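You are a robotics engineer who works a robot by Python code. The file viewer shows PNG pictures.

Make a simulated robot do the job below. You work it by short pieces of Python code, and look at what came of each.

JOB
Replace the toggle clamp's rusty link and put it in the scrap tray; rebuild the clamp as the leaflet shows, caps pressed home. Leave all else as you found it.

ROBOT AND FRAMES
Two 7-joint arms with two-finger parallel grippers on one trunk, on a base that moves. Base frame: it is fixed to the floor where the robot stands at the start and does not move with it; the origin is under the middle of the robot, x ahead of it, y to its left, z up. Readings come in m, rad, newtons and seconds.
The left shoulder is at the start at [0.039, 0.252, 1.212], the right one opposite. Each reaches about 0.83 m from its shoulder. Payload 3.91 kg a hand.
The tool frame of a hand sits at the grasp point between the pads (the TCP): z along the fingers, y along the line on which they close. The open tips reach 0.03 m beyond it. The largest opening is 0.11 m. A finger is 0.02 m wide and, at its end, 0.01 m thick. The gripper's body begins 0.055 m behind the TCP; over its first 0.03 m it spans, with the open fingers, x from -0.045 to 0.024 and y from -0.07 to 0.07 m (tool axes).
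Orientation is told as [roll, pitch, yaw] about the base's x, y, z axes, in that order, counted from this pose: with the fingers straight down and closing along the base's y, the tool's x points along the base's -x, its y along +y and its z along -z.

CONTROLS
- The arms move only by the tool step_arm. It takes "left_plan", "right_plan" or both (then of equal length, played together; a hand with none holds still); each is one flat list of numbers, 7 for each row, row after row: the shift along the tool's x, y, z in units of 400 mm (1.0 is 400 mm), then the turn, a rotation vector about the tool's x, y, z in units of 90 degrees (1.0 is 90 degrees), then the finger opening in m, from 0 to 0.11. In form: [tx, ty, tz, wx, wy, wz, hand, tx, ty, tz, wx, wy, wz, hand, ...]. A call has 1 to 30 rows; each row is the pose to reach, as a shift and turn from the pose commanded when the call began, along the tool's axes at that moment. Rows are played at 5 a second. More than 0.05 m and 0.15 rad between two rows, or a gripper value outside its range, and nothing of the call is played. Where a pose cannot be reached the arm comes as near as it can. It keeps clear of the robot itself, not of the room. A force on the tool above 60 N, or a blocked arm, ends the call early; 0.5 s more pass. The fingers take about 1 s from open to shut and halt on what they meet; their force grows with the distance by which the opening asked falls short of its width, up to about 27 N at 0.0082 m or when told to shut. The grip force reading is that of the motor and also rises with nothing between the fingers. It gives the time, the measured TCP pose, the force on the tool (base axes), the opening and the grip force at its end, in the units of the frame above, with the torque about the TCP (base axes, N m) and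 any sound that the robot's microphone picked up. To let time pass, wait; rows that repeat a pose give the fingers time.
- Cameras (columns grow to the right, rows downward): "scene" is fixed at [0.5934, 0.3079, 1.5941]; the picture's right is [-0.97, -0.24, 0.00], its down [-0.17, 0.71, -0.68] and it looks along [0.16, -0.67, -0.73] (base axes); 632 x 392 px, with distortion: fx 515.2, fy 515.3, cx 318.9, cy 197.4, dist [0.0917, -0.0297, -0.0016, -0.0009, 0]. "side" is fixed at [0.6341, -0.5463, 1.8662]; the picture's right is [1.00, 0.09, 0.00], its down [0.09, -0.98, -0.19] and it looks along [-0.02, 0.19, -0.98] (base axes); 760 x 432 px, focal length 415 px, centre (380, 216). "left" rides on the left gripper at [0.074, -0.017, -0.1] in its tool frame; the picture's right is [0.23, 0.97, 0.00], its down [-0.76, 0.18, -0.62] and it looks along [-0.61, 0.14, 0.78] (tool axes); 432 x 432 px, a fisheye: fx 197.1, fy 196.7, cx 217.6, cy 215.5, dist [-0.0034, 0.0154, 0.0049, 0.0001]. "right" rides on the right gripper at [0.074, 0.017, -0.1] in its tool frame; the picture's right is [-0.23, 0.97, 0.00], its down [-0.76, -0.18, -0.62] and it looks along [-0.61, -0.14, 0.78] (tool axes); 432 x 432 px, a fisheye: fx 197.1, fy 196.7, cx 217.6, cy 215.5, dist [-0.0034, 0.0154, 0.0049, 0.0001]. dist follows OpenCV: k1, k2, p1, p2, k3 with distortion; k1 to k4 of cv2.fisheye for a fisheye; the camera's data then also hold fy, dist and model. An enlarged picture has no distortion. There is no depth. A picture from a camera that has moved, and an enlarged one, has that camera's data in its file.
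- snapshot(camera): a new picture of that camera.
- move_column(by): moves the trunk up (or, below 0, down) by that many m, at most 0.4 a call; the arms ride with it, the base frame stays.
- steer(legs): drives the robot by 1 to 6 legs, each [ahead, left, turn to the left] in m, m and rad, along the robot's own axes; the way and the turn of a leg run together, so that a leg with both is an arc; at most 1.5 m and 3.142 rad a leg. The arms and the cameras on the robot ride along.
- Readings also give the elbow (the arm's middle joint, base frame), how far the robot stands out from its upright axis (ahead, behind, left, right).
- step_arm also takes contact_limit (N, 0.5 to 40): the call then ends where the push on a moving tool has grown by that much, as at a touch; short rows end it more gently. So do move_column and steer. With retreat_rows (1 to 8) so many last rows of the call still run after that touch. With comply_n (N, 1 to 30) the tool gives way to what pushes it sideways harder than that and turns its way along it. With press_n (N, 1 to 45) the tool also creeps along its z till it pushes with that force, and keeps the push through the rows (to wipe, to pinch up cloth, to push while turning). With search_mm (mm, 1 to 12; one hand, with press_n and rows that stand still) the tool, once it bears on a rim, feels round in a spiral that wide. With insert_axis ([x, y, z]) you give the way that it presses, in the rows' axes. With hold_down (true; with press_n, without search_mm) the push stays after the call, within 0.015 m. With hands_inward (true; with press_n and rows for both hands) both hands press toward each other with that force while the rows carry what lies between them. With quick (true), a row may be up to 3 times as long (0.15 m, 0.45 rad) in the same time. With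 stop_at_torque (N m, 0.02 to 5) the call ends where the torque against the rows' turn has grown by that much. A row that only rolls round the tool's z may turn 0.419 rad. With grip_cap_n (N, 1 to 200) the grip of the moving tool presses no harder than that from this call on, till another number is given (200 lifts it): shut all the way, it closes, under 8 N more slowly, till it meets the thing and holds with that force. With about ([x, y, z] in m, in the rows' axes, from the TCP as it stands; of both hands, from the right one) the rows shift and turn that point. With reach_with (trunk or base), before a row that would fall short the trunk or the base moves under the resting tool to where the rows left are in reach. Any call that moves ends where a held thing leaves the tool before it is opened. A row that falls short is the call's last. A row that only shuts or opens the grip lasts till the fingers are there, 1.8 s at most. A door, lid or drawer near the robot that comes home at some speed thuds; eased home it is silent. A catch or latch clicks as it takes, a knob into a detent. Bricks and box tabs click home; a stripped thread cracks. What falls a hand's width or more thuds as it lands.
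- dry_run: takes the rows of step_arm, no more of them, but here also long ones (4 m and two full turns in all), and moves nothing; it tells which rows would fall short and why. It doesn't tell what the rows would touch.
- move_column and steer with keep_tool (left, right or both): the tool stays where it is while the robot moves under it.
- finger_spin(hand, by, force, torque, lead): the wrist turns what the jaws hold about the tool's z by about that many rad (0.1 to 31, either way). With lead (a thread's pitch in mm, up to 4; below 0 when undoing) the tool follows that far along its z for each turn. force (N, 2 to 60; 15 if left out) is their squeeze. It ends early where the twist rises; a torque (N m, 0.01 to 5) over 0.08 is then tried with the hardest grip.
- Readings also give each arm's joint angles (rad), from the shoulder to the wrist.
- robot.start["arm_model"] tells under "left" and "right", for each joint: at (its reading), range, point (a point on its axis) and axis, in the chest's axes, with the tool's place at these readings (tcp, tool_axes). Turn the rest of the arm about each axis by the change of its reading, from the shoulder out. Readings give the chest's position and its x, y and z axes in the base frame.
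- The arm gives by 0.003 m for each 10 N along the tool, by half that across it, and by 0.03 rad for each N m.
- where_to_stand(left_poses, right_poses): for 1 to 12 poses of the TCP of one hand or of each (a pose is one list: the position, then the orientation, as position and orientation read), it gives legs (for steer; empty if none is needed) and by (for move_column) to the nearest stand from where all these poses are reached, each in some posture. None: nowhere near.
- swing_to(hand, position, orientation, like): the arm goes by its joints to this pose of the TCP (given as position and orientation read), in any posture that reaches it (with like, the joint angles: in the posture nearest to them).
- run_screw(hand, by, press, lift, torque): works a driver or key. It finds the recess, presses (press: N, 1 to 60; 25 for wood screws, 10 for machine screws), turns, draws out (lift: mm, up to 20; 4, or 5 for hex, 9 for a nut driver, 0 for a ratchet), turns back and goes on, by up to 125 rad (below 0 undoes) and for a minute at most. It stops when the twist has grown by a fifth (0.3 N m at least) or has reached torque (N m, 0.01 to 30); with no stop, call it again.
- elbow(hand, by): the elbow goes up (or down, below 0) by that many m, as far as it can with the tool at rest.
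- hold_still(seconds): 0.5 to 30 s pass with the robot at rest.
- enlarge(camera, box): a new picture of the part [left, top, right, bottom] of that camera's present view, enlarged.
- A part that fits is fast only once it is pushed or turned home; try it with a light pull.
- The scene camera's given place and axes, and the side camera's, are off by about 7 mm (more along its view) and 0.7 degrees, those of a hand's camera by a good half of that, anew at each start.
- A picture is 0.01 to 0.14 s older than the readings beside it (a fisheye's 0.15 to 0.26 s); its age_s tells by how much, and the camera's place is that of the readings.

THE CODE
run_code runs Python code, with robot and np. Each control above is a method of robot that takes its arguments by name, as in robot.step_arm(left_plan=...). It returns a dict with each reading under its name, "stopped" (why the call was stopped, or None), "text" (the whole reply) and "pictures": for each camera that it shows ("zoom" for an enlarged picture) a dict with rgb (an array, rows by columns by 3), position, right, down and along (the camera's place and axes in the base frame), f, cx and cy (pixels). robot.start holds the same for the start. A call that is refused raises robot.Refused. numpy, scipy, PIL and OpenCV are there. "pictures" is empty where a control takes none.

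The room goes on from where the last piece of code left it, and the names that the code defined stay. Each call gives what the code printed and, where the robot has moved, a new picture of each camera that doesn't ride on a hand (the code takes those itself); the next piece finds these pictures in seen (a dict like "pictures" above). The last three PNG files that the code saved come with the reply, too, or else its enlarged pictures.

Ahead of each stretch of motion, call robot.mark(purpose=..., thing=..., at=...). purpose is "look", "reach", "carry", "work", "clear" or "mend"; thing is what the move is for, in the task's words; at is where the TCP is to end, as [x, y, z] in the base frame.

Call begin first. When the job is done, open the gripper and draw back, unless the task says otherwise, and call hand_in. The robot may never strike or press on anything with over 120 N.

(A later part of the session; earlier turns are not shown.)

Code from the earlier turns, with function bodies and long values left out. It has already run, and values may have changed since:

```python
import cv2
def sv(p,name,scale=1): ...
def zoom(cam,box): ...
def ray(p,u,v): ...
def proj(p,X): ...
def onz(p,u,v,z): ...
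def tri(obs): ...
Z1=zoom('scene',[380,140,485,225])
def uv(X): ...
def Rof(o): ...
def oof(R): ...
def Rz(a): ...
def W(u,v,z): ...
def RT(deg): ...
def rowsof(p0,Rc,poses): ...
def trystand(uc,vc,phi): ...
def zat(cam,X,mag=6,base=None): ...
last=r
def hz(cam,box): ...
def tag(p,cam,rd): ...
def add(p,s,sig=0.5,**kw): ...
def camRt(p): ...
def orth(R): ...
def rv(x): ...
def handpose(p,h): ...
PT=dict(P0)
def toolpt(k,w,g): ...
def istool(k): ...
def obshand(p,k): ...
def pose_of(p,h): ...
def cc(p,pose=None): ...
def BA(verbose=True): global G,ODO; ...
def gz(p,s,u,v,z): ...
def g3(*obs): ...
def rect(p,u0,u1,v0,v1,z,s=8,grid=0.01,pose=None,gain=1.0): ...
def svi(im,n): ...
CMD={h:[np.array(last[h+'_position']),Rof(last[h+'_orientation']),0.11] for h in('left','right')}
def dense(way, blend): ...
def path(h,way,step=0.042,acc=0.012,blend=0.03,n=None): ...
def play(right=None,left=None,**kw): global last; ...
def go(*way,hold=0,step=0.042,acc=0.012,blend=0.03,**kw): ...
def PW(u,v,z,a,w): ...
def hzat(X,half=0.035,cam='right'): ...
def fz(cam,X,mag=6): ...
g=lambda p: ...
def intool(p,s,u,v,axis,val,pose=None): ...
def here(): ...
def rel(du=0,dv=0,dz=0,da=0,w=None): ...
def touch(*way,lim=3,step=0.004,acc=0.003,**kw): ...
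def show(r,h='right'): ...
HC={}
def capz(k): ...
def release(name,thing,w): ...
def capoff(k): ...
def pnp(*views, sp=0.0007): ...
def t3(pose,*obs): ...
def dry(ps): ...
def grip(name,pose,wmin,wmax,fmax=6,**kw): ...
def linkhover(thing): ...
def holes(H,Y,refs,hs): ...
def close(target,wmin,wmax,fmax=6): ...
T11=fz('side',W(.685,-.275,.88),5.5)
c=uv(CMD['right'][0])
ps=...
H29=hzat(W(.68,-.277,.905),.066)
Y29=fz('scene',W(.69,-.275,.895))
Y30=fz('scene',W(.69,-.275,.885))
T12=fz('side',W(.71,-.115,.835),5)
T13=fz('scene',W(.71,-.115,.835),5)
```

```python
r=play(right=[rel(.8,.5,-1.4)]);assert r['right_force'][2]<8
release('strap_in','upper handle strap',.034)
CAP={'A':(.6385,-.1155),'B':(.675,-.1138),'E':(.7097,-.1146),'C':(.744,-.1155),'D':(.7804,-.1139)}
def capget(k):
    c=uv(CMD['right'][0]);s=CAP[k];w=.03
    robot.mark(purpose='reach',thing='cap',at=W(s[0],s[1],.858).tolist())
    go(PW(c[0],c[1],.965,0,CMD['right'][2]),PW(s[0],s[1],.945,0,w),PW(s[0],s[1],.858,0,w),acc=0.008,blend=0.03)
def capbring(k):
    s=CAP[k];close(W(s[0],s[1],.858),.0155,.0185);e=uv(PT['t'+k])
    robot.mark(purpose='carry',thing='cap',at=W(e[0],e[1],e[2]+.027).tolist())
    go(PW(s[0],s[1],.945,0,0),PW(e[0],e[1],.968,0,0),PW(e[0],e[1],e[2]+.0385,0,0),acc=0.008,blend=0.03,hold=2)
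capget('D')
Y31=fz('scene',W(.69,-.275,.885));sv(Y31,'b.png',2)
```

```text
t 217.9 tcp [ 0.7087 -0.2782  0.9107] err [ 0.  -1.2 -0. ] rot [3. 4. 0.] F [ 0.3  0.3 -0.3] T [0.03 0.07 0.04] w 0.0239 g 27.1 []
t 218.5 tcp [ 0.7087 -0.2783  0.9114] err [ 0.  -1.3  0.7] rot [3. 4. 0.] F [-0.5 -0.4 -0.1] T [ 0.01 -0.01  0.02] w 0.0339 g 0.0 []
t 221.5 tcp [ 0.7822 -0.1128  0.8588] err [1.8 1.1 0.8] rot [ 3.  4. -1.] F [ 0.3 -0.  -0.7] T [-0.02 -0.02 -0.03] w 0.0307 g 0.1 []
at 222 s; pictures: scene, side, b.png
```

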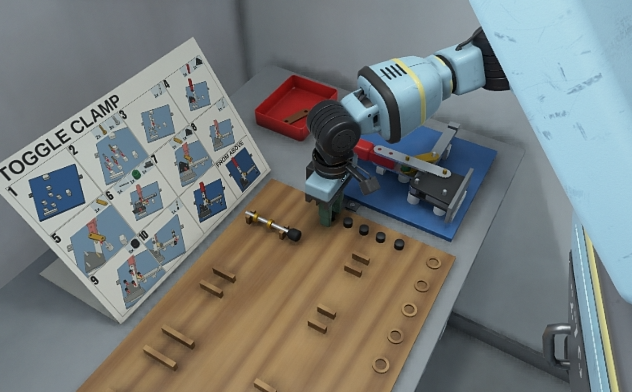

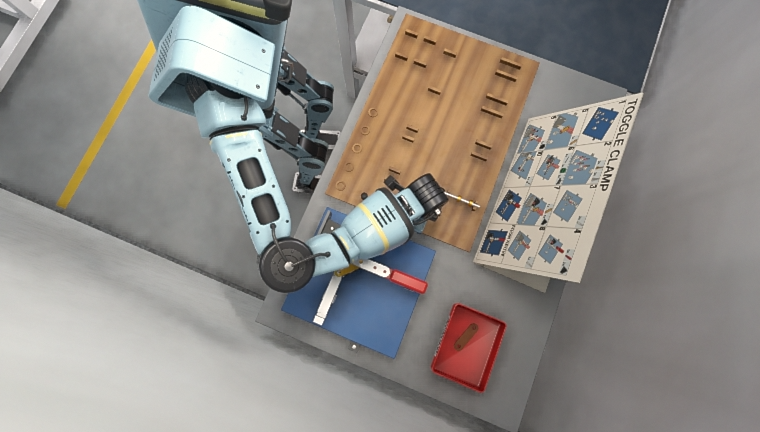

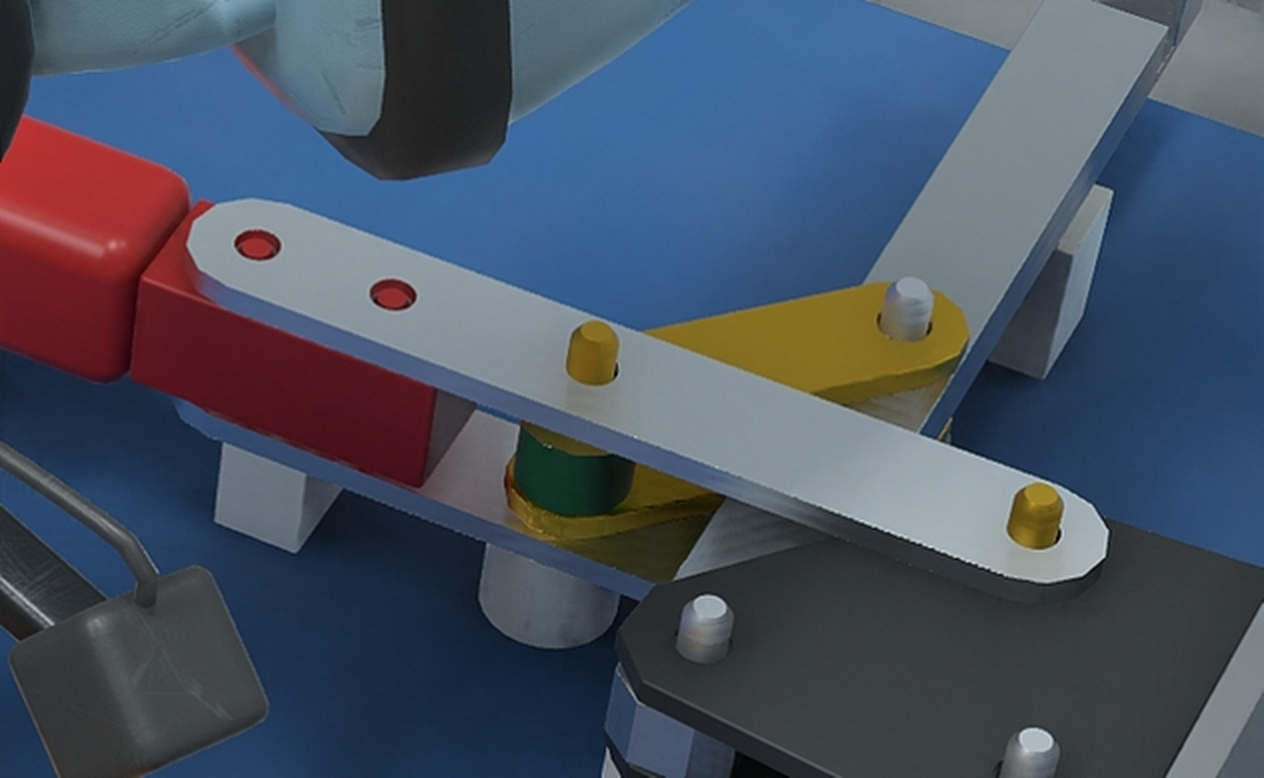

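```python
capbring('D')
H32=hzat(W(.68,-.277,.895),.055);sv(H32,'a.png',2.5);Y32=fz('scene',W(.69,-.275,.885));sv(Y32,'b.png',2)
def capview():
    P,R=here();p=hzat(P+R@np.array([0,0,.028]),.02);return p
def toolrect(p,z,h=.016,s=16,gain=1.8):
    I=(np.zeros(3),np.eye(3));q=cc(p,I);n=int(2*h*1000*s);g=-h+(np.arange(n)+.5)/1000/s
    yy,xx=np.meshgrid(g,-g);X=np.stack([xx,yy,np.full_like(xx,z)],-1);px=(proj(q,X)-.5).astype(np.float32)
    im=cv2.remap(p['rgb'],px[...,0],px[...,1],cv2.INTER_CUBIC);im=np.ascontiguousarray((255*(im/255.)**(1/gain)).astype(np.uint8));return im
def capfit(p,zt=.0225):
    # fit the cap's far top rim and near bottom rim, in the tool frame
    q=cc(p,(np.zeros(3),np.eye(3)));g=cv2.GaussianBlur(np.log(p['rgb'].astype(np.float32).mean(2)+8),(0,0),.8)
    from scipy.ndimage import map_coordinates as mc
    a1=np.radians(np.linspace(125,235,25));a2=np.radians(np.linspace(-50,50,25));best=(-9,0,0)
    def ring(x,y,r,a,z):
        px=proj(q,np.stack([x+r*np.cos(a),y+r*np.sin(a),np.full_like(a,z)],-1))-.5;return mc(g,[px[:,1],px[:,0]],order=1)
    for x in np.arange(-.004,.0041,.0001):
        for y in np.arange(-.001,.0011,.0002):
            sc=np.minimum(ring(x,y,.0094,a1,zt)-ring(x,y,.0086,a1,zt),2).mean()+np.minimum(ring(x,y,.0094,a2,zt+.012)-ring(x,y,.0086,a2,zt+.012),2).mean()
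            if sc>best[0]:best=(sc,x,y)
    return best
V32=capview();b=capfit(V32);print(b);im=toolrect(V32,.0225);cv2.circle(im,(int(256+b[2]*16000),int(256-b[1]*16000)),144,(255,0,0),1);svi(im,'c.png')
print([np.round(capfit(HC[k]),4) for k in 'CEBA'])
```

```text
t 222.2 tcp [ 0.7794 -0.1145  0.8587] err [-0.1  0.1  1.5] rot [ 3.  4. -1.] F [ 0.6 -0.5 -0.6] T [-0.03  0.04 -0.01] w 0.0173 g 26.7 []
corr [-0.84 -0.7  -0.77] grip at [ 0.7799 -0.1145  0.8588]
t 225.1 tcp [ 0.6994 -0.2786  0.9302] err [ 0.7 -1.4  0. ] rot [ 3.  4. -3.] F [0.7 0.7 0. ] T [ 0.   -0.01  0.  ] w 0.0173 g 27.3 []
(np.float32(2.264923), np.float64(-0.0008000000000000056), np.float64(0.0))
[array([ 2.6289, -0.0007, -0.0002]), array([ 2.3101, -0.0001, -0.0002]), array([ 1.9093, -0.0006, -0.0002]), array([ 1.1967, -0.0001, -0.0002])]
at 225 s; pictures: scene, side, a.png, b.png, c.png
```

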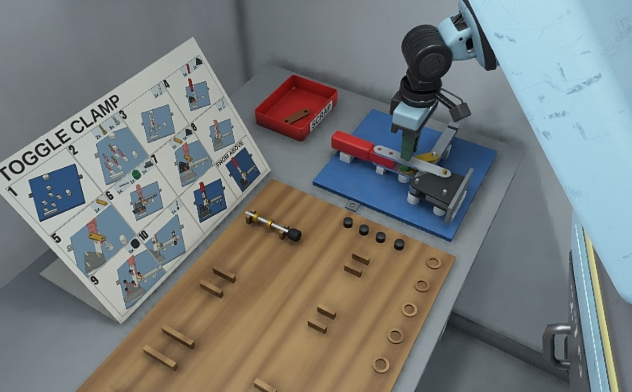

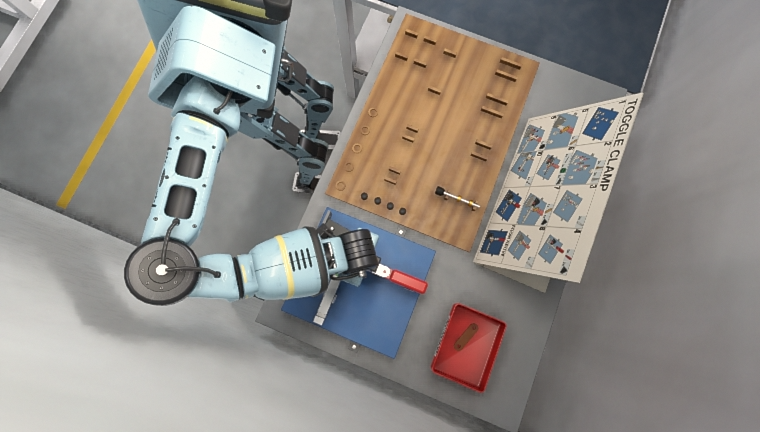

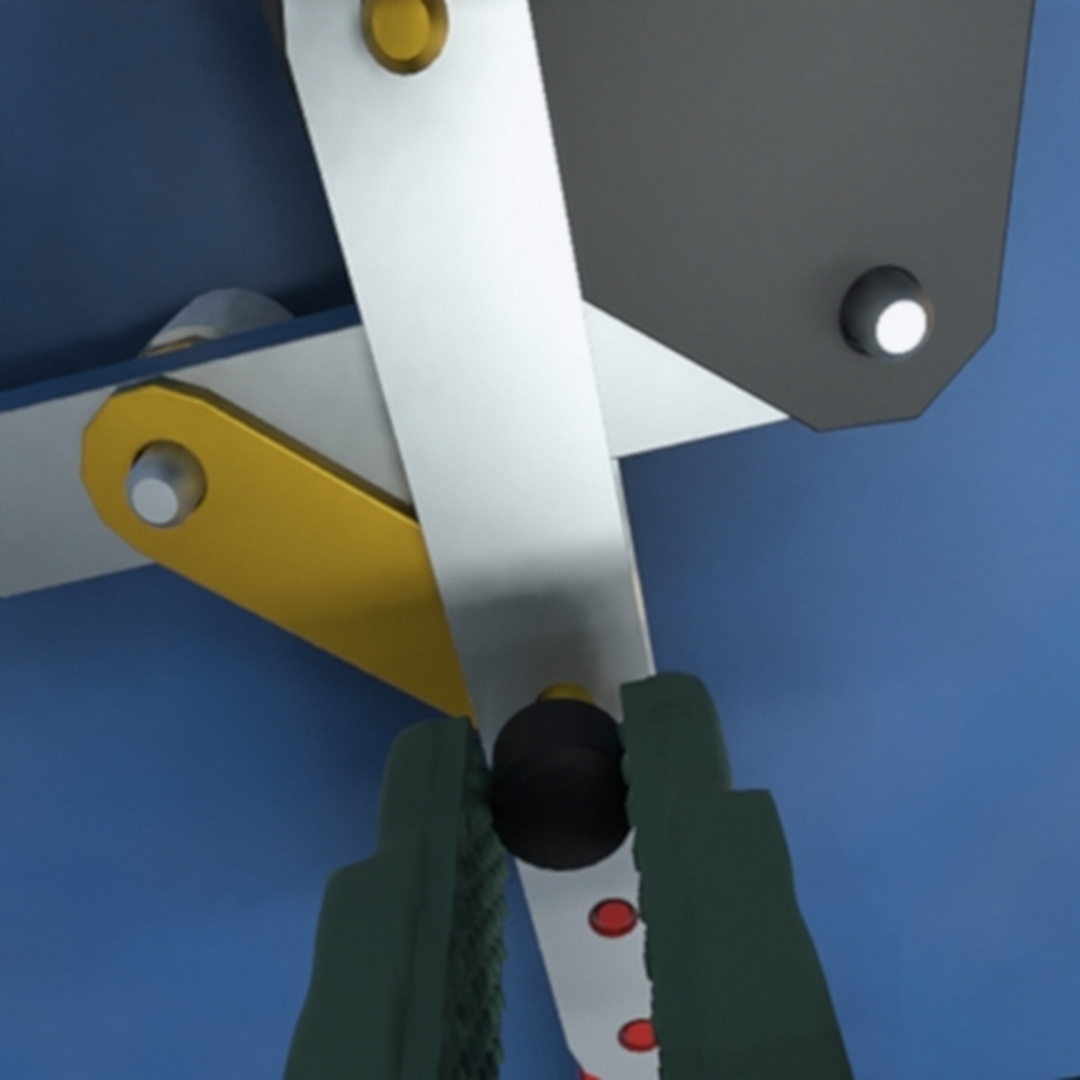

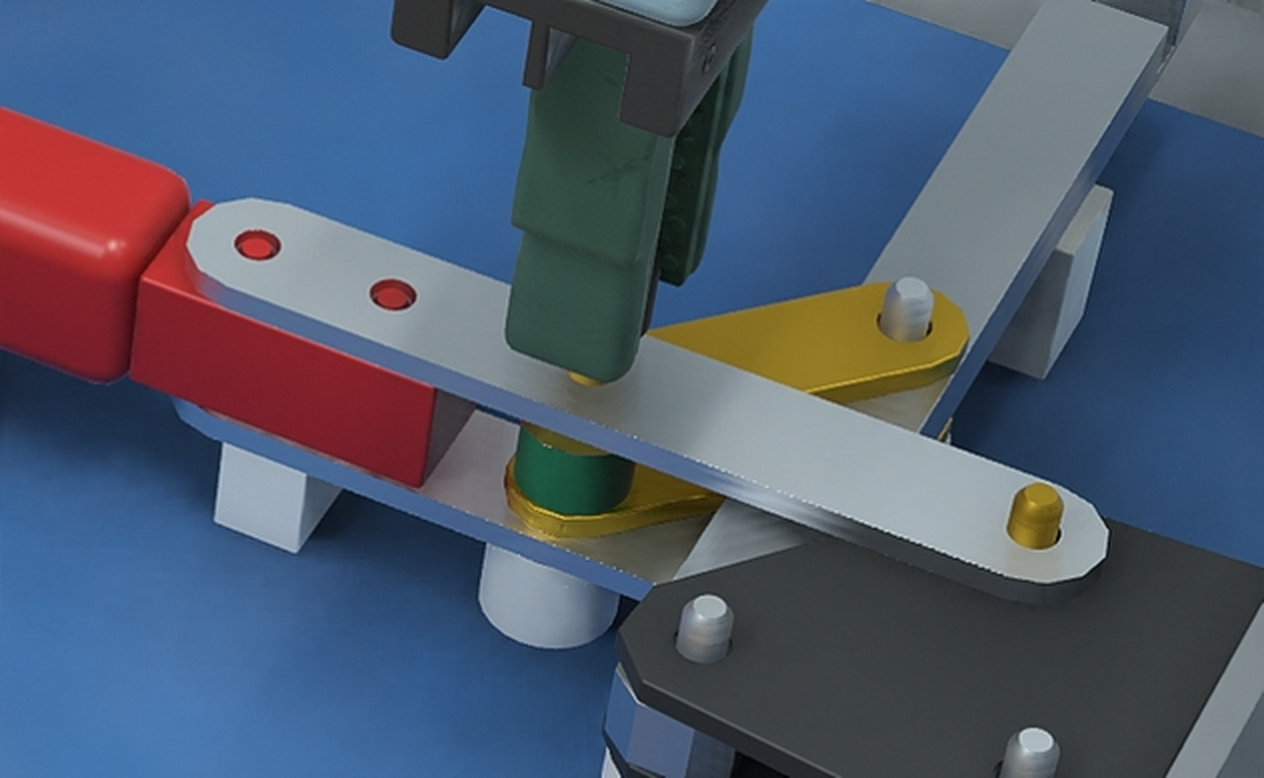

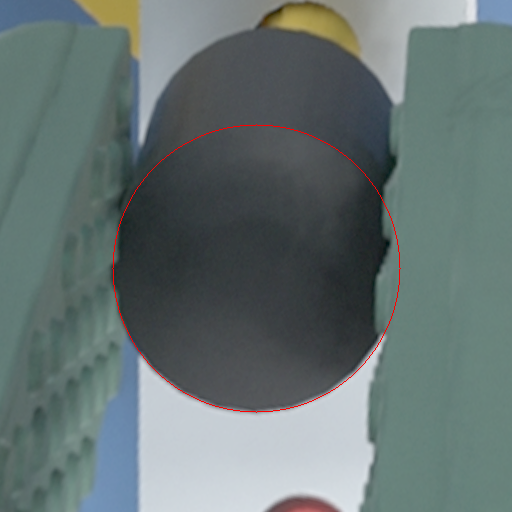

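```python
def capneed(k,ps_,zt=.023):
    b=capfit(capview(),zt);X=ps_[0]+ps_[1]@np.array([b[1],b[2],zt+.012]);d=uv(PT['t'+k]-X)*1000;print('cap fit',np.round(b,4),'need',d.round(1));return d
ps_=pnp((H32,2.5,dict(tC=(401,23),tB=(901,327),tE=(154,501),p1=(613,917))))
d=capneed('D',ps_);assert abs(d[:2]).max()<2.5
robot.mark(purpose='work',thing='cap',at=(PT['tD']+W(0,0,.027)).tolist())
touch(rel(d[0]*.8,d[1]*.8,-1),rel(d[0]*.8,d[1]*.8,-14),lim=20,step=0.004,acc=0.002);print(uv(here()[0]))
sv(fz('scene',W(.69,-.275,.885)),'b.png',1.6);sv(capview(),'a.png',1.6)
```

```text
pnp [ 0.6986 -0.2785  0.9297] vs cmd [-0.1 -1.3 -0.5] [ 1.1  3.9 -1.5] res [-0.7  0.7 -0.8 -0.9  0.5 -1.   2.1  0.7]
cap fit [ 2.294  -0.0011 -0.0002] need [-0.9  1.5 -3. ]
t 226.5 tcp [ 0.6974 -0.2766  0.9197] err [-0.5 -0.6  3.5] rot [-2.  1. -4.] F [-1.  -0.9  5. ] T [-0.07  0.01 -0.01] w 0.0173 g 26.5 ['heard: snap']
[ 0.6974 -0.277   0.9195]
at 227 s; pictures: scene, side, b.png, a.png
```

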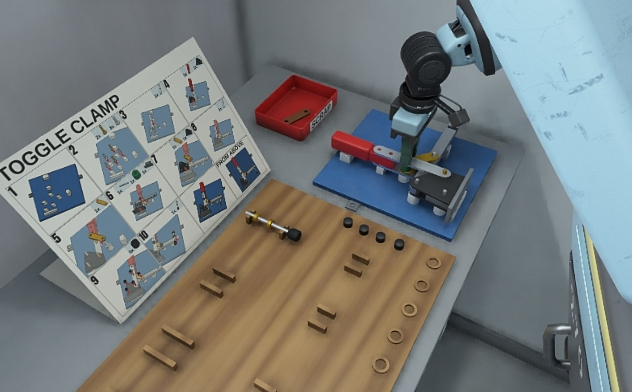

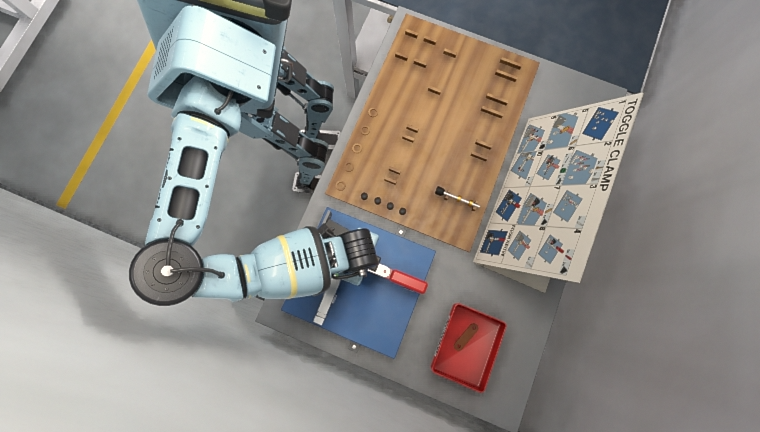

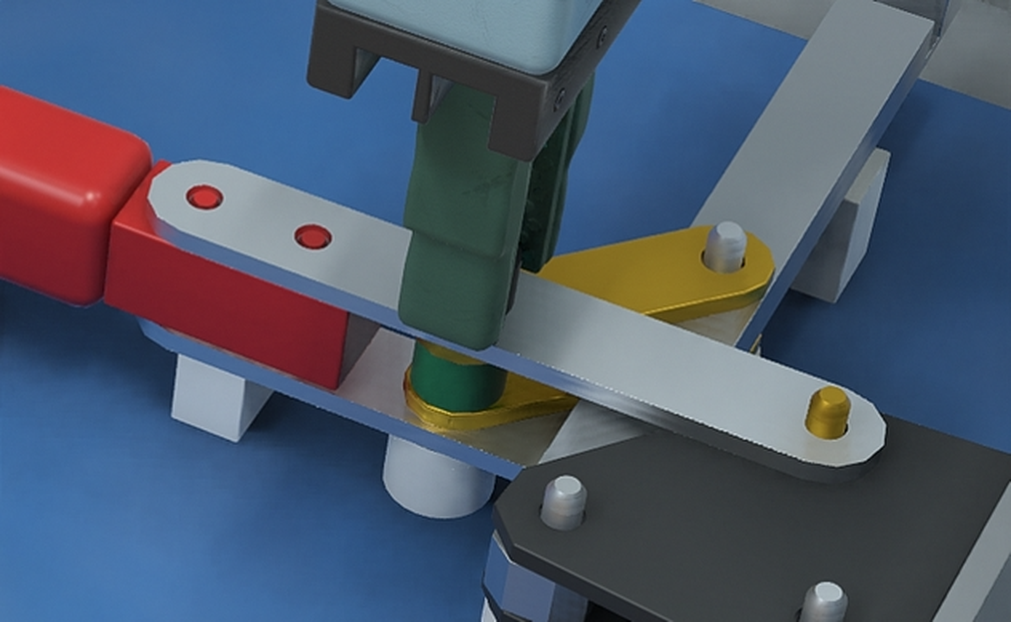

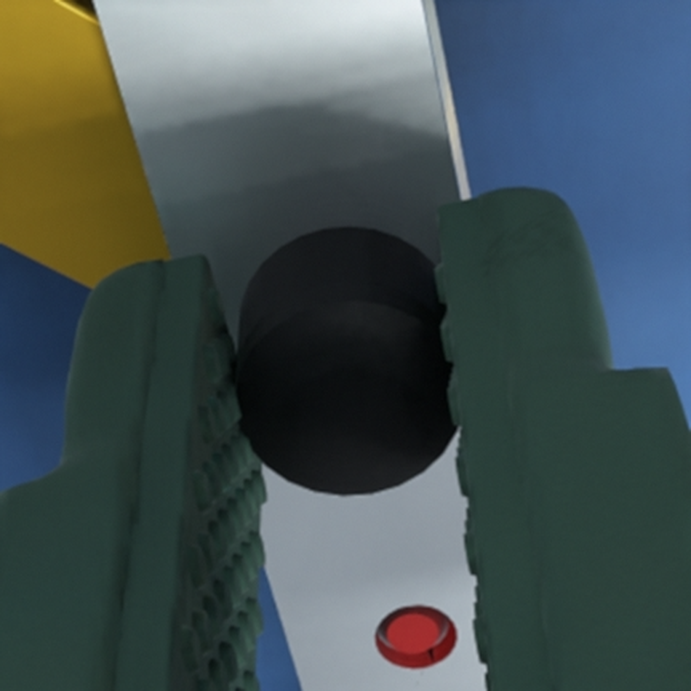

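```python
def pullcheck(up=2.0):
    z=here()[0][2];dz=(z-CMD['right'][0][2])*1000
    r=play(right=[rel(0,0,dz),rel(0,0,dz+up)]);z2=here()[0][2];print('pull',r['right_force'][2],'rose',round((z2-z)*1000,1))
    return r['right_force'][2]<-2 and 'pop' not in r['text']
ok=pullcheck();print(ok)
if ok:
    release('D_in','cap',.03)
    capget('C')
    Y33=zoom('scene',[380,140,485,225]);svi(np.vstack([cv2.resize(Z1['rgb'],None,fx=1.6,fy=1.6,interpolation=cv2.INTER_CUBIC)[:330],cv2.resize(Y33['rgb'],None,fx=1.6,fy=1.6,interpolation=cv2.INTER_CUBIC)[:330]]),'b.png')
```

```text
t 227.1 tcp [ 0.6974 -0.2765  0.9199] err [-0.6 -0.5 -1.6] rot [ 0.  3. -3.] F [ 0.9  0.5 -5.2] T [-0.03  0.    0.02] w 0.0173 g 26.8 []
pull -5.2 rose 0.2
True
t 228.1 tcp [ 0.6976 -0.2768  0.9183] err [-0.4 -0.8 -3.2] rot [ 3. -0. -0.] F [-1.   0.5  0.3] T [ 0.    0.   -0.02] w 0.0299 g 0.0 []
t 230.9 tcp [ 0.7433 -0.1155  0.8593] err [-0.7 -0.   1.3] rot [ 3.  2. -0.] F [ 0.5  0.1 -0.9] T [-0.02  0.04  0.01] w 0.0299 g 0.0 []
at 231 s; pictures: scene, side, b.png
```

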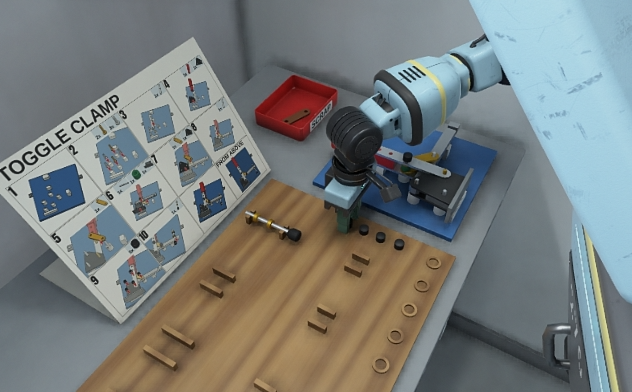

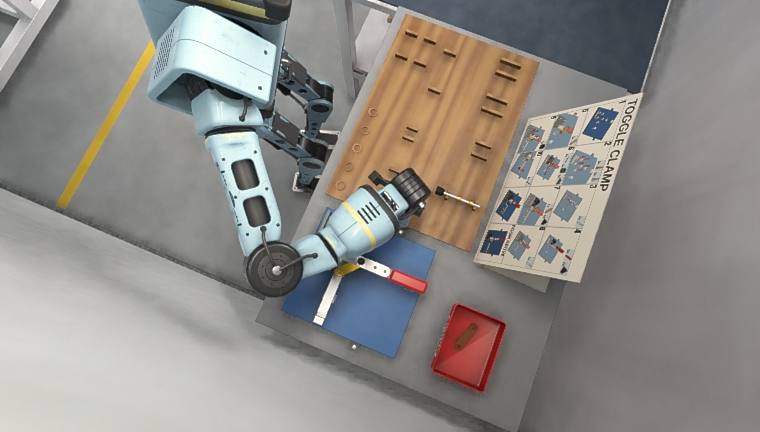

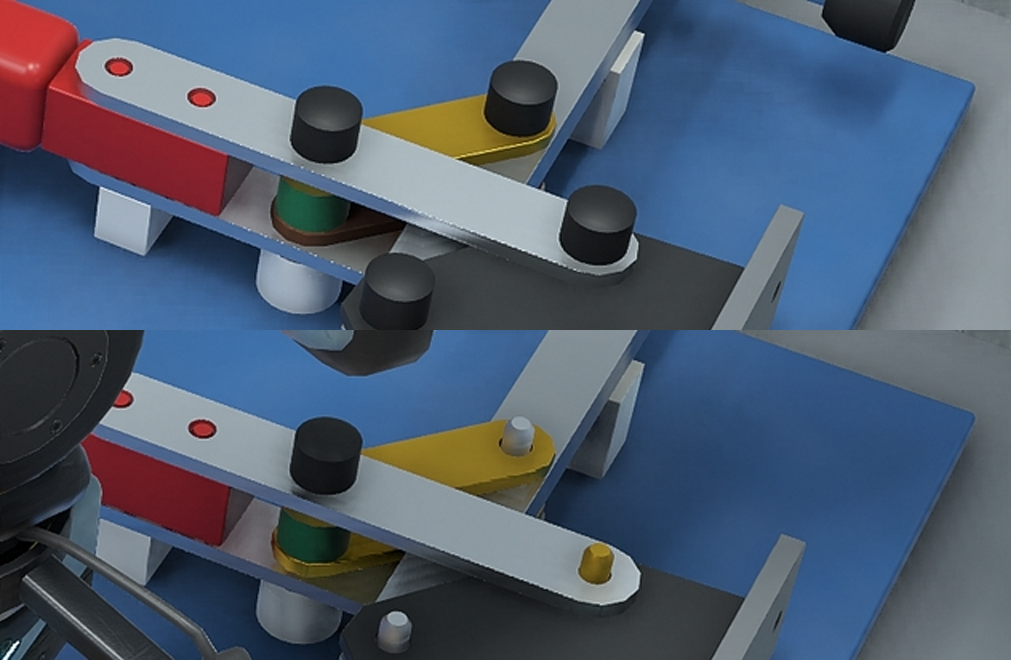

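```python
capbring('C')
H34=hzat(W(.63,-.268,.895),.06);sv(H34,'a.png',2.5)
```

```text
t 231.6 tcp [ 0.743  -0.1169  0.8578] err [-1.  -1.4  0.7] rot [ 3.  2. -0.] F [ 0.8 -0.3 -0.3] T [ 0.01 -0.01 -0.04] w 0.0172 g 27.2 []
corr [ 0.    0.   -0.91] grip at [ 0.7436 -0.1165  0.8573]
t 234.7 tcp [ 0.6212 -0.2772  0.9297] err [-0.4  0.  -0.5] rot [ 3.  2. -0.] F [0.  0.6 0.4] T [-0.03 -0.01 -0.01] w 0.0172 g 26.9 []
at 235 s; pictures: scene, side, a.png
```

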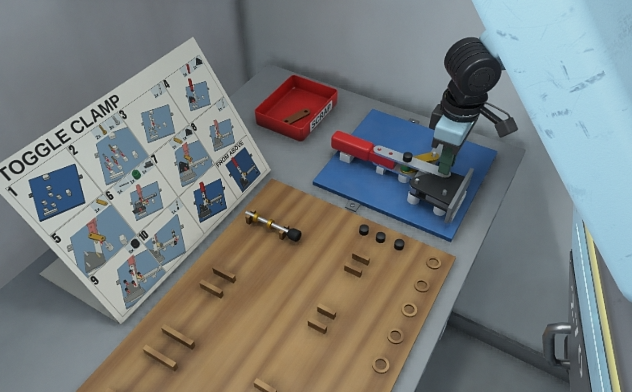

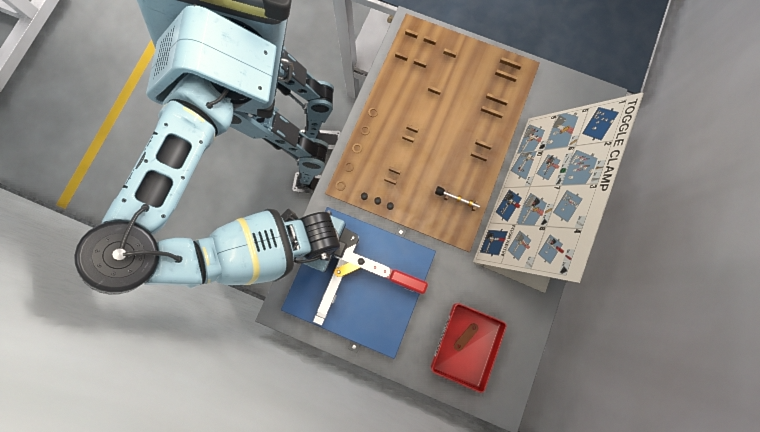

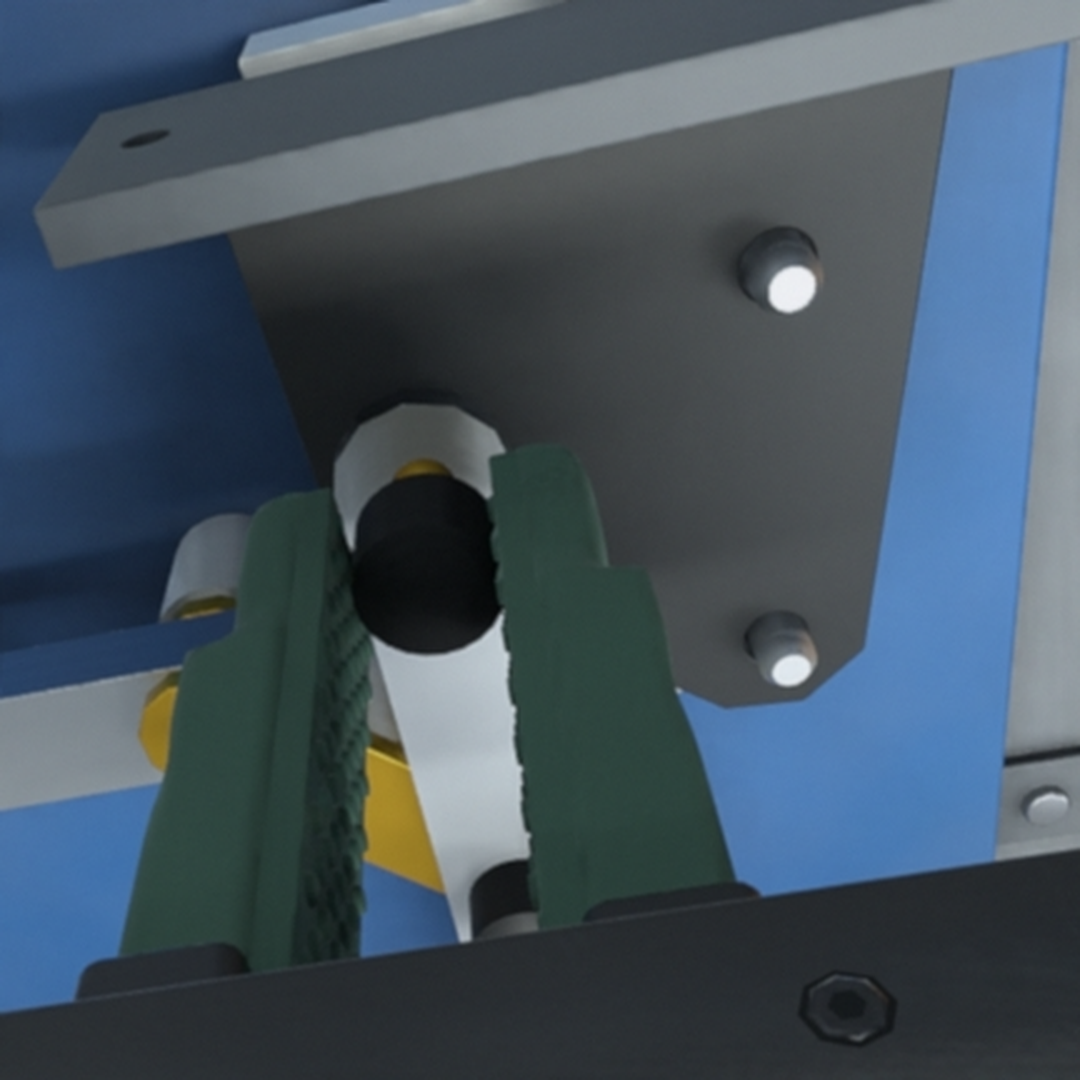

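```python
def cappress(k,ps_,zt):
    d=capneed(k,ps_,zt);assert abs(d[:2]).max()<2.5
    robot.mark(purpose='work',thing='cap',at=(PT['t'+k]+W(0,0,.027)).tolist())
    hit=touch(rel(d[0]*.8,d[1]*.8,-1),rel(d[0]*.8,d[1]*.8,d[2]-11),lim=20,step=0.004,acc=0.002)
    z=here()[0][2];print('cap top over pin tip',round((z-zt-PT['t'+k][2])*1000,1))
    assert 'snap' in last['text'],'no snap'
    assert pullcheck(),'pull'
    release(k+'_in','cap',.029)
ps_=pnp((H34,2.5,dict(tA=(792,289),tB=(792,670),bolt=(1047,804),f2=(34,211),f4=(56,269))))
cappress('C',ps_,.022)
capget('E');capbring('E')
H35=hzat(W(.64,-.29,.89),.065);sv(H35,'a.png',2.5)
```

```text
pnp [ 0.6215 -0.2765  0.9292] vs cmd [-0.1  0.7 -1. ] [ 0.9  1.5 -1.1] res [-0.4 -2.4 -0.4 -0.9  0.3  3.2  0.4  1.2  0.3 -0.1]
cap fit [ 2.6554 -0.0009 -0.0002] need [-0.7 -0.4 -3.5]
t 236.2 tcp [ 0.6206 -0.2771  0.9185] err [-0.4  0.5  2.8] rot [ 1. -2. -0.] F [ 1.4 -2.   6.1] T [-0.02 -0.05  0.02] w 0.0172 g 27.0 ['heard: snap']
cap top over pin tip 4.9
t 236.7 tcp [ 0.6221 -0.2777  0.9189] err [ 1.  -0.1 -1.7] rot [ 8.  3. -3.] F [ 1.5  2.1 -7.7] T [ 0.08 -0.07  0.  ] w 0.0172 g 27.1 []
pull -7.7 rose -0.0
t 237.7 tcp [ 0.6215 -0.2775  0.9188] err [ 0.5  0.  -1.8] rot [ 4.  4. -2.] F [0.5 0.1 0.8] T [-0.02  0.02 -0.04] w 0.0289 g 0.0 ['heard: pop']
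t 240.7 tcp [ 0.7109 -0.1155  0.8565] err [ 1.2 -0.9 -1.5] rot [ 4.  4. -1.] F [-0.6 -0.3 -0.7] T [-0.01 -0.01  0.02] w 0.0289 g 0.0 []
t 241.4 tcp [ 0.7095 -0.1139  0.8576] err [-0.2  0.7 -1.3] rot [ 4.  4. -1.] F [0.1 0.  0. ] T [ 0.01 -0.02 -0.03] w 0.0172 g 27.2 []
corr [0.   0.   0.91] grip at [ 0.7094 -0.1134  0.8582]
t 244.5 tcp [ 0.6577 -0.3198  0.9254] err [-1.1 -0.8  0.3] rot [-0. -2. -4.] F [-0.9  0.1 -0.2] T [-0.01 -0.01  0.  ] w 0.0172 g 27.1 []
at 245 s; pictures: scene, side, a.png
```

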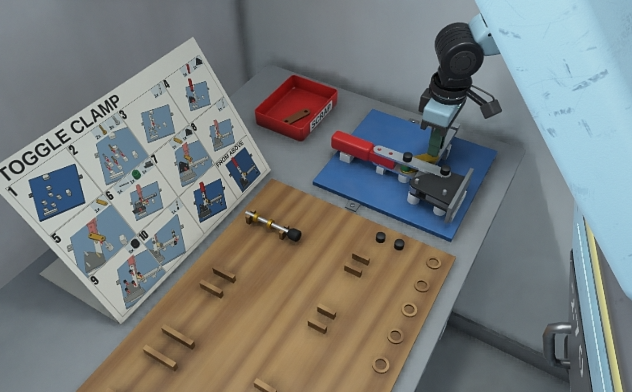

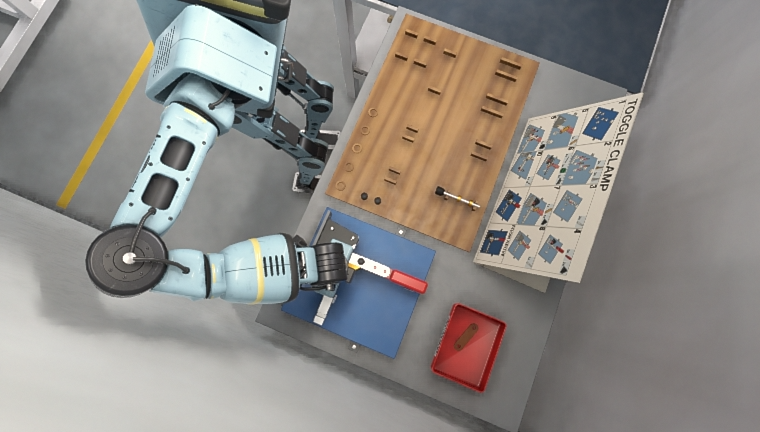

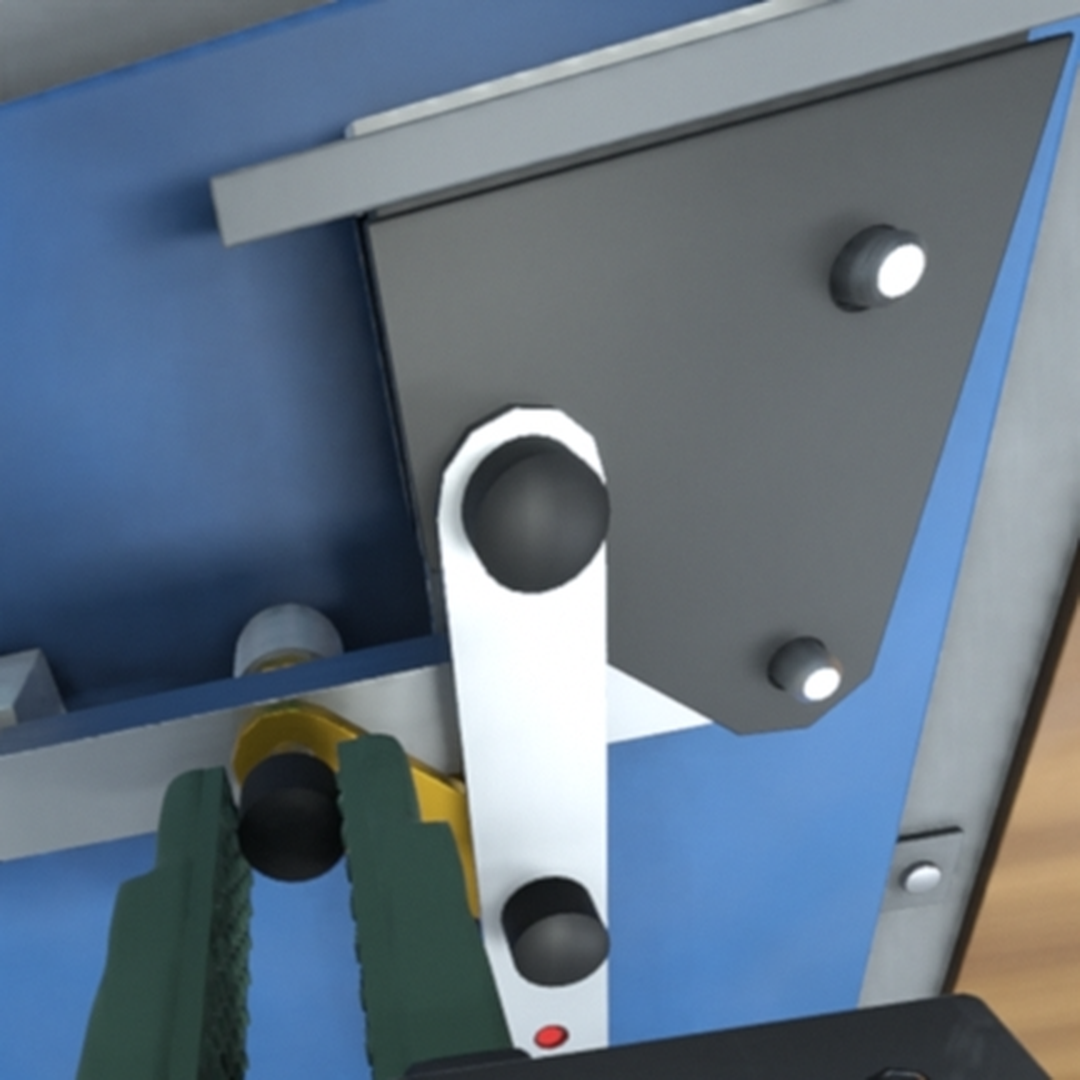

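```python
def pullcheck():
    z=here()[0][2];dz=(z-CMD['right'][0][2])*1000
    r=play(right=[rel(0,0,dz*.7),rel(0,0,dz+.3)]);txt=r['text']
    if r['right_force'][2]>-2:
        r=play(right=[rel(0,0,float(np.clip((r['right_force'][2]+3.5)/3.3,.4,1.5)))]);txt+=r['text']
    z2=here()[0][2];print('pull',r['right_force'][2],'rose',round((z2-z)*1000,1))
    return r['right_force'][2]<-1.6 and 'pop' not in txt
def letgo(thing,w):
    robot.mark(purpose='clear',thing=thing,at=CMD['right'][0].tolist())
    a=rel(0,0,-.7,w=w);r=play(right=[a,a]);assert 'pop' not in r['text'],'pop'
def cappress(k,ps_,zt):
    d=capneed(k,ps_,zt);assert abs(d[:2]).max()<2.5
    robot.mark(purpose='work',thing='cap',at=(PT['t'+k]+W(0,0,.027)).tolist())
    hit=touch(rel(d[0]*.8,d[1]*.8,-1),rel(d[0]*.8,d[1]*.8,d[2]-11),lim=20,step=0.004,acc=0.002)
    z=here()[0][2];print('cap top over pin tip',round((z-zt-PT['t'+k][2])*1000,1))
    assert 'snap' in last['text'],'no snap'
    assert pullcheck(),'pull'
    letgo('cap',.029)
ps_=pnp((H35,2.5,dict(tA=(901,271),tB=(821,684),bolt=(923,878),f2=(210,180),f4=(224,247))))
cappress('E',ps_,.0227)
sv(fz('scene',W(.66,-.275,.885)),'b.png',1.6)
```

```text
pnp [ 0.6588 -0.3188  0.9234] vs cmd [ 0.   0.2 -1.7] [-1.  -2.7 -3.4] res [-0.9 -1.9 -0.  -0.3 -0.3  1.4  0.7  1.   0.4 -0.1]
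cap fit [ 1.899  -0.0009 -0.0002] need [-1.   0.1 -2.1]
t 246.0 tcp [ 0.6587 -0.3188  0.9129] err [0.7 0.1 0.9] rot [-0. -4. -2.] F [0.9 0.1 4.2] T [ 0.05 -0.04  0.03] w 0.0172 g 26.9 ['heard: snap']
cap top over pin tip 3.8
t 246.5 tcp [ 0.6586 -0.3189  0.9129] err [ 0.6  0.  -0.5] rot [-0. -4. -2.] F [2.2 1.8 0.4] T [ 0.03 -0.05 -0.02] w 0.0172 g 27.2 []
t 246.9 tcp [ 0.6584 -0.3189  0.913 ] err [ 0.4 -0.  -1.5] rot [-0. -2. -2.] F [ 1.8  1.1 -1.4] T [ 0.01 -0.03  0.  ] w 0.0172 g 26.5 []
pull -1.4 rose 0.1
Traceback (most recent call last):
  File "code86", line 21, in <module>
    cappress('E',ps_,.0227)
    ~~~~~~~~^^^^^^^^^^^^^^^
  File "code86", line 18, in cappress
    assert pullcheck(),'pull'
           ~~~~~~~~~^^
AssertionError: pull
at 247 s; pictures: scene, side, 437_zoom.png
```

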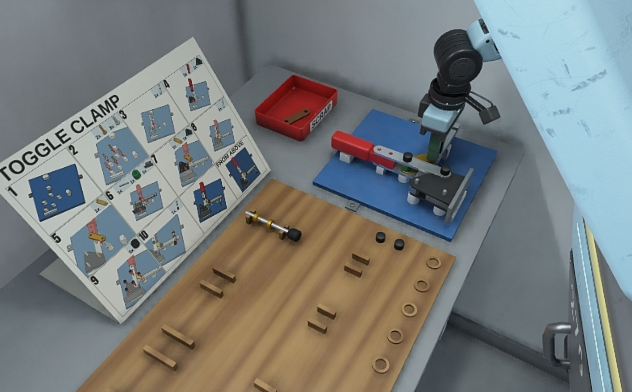

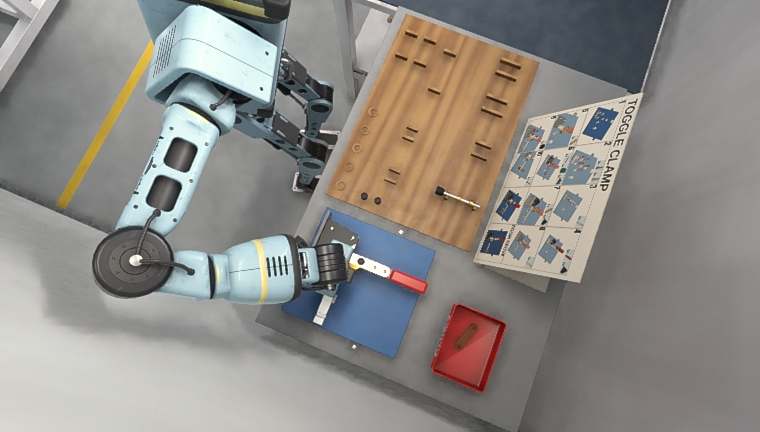

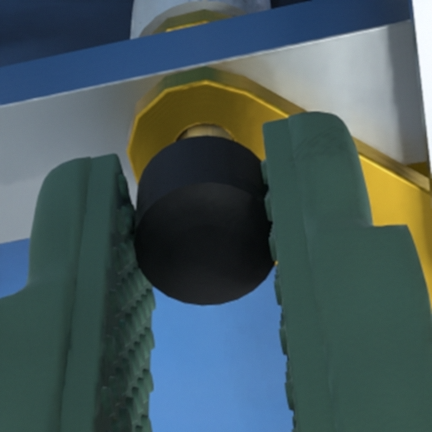

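```python
r=play(right=[rel(0,0,.9)]);assert r['right_force'][2]<-2 and 'pop' not in r['text']
letgo('cap',.029)
c=uv(CMD['right'][0]);e=uv(PT['tC'])
robot.mark(purpose='mend',thing='cap',at=W(e[0],e[1],.919).tolist())
go(PW(c[0],c[1],.945,0,.029),PW(e[0],e[1],.947,0,.03),PW(e[0],e[1],.9192,0,.03),acc=0.007,blend=0.012)
close(W(e[0],e[1],.9192),.0155,.0185)
sv(fz('scene',W(.66,-.275,.885)),'b.png',1.6)
touch(rel(0,0,12),lim=20,step=0.004)
H36=hzat(W(.63,-.268,.895),.06);sv(H36,'a.png',2.5)
```

```text
t 247.2 tcp [ 0.6584 -0.319   0.9131] err [ 0.4 -0.1 -2.3] rot [-0. -1. -2.] F [ 0.3  0.2 -5.8] T [0.04 0.02 0.02] w 0.0172 g 26.6 []
t 248.4 tcp [ 0.6591 -0.3191  0.9148] err [ 1.1 -0.2  0.1] rot [-0. -2. -2.] F [-0.2 -0.2 -0.1] T [-0.01 -0.    0.02] w 0.0294 g 0.1 []
t 250.3 tcp [ 0.6214 -0.2775  0.9197] err [-0.2 -0.3  0.5] rot [-0. -2. -4.] F [ 0.4  0.  -0.2] T [ 0.   -0.01 -0.01] w 0.0294 g 0.0 []
t 251.0 tcp [ 0.6214 -0.2775  0.9198] err [-0.2 -0.3  1.5] rot [-0. -2. -4.] F [-0.8  0.2  0.3] T [-0.01  0.03 -0.02] w 0.0173 g 26.8 []
corr [ 0.    0.   -0.91] grip at [ 0.6211 -0.2773  0.9205]
t 252.4 tcp [ 0.6209 -0.2783  0.9305] err [-0.7 -1.1  0.2] rot [-0. -2. -4.] F [-0.3  0.1  0.6] T [ 0.    0.02 -0.01] w 0.0173 g 26.5 []
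at 252 s; pictures: scene, side, b.png, a.png
```

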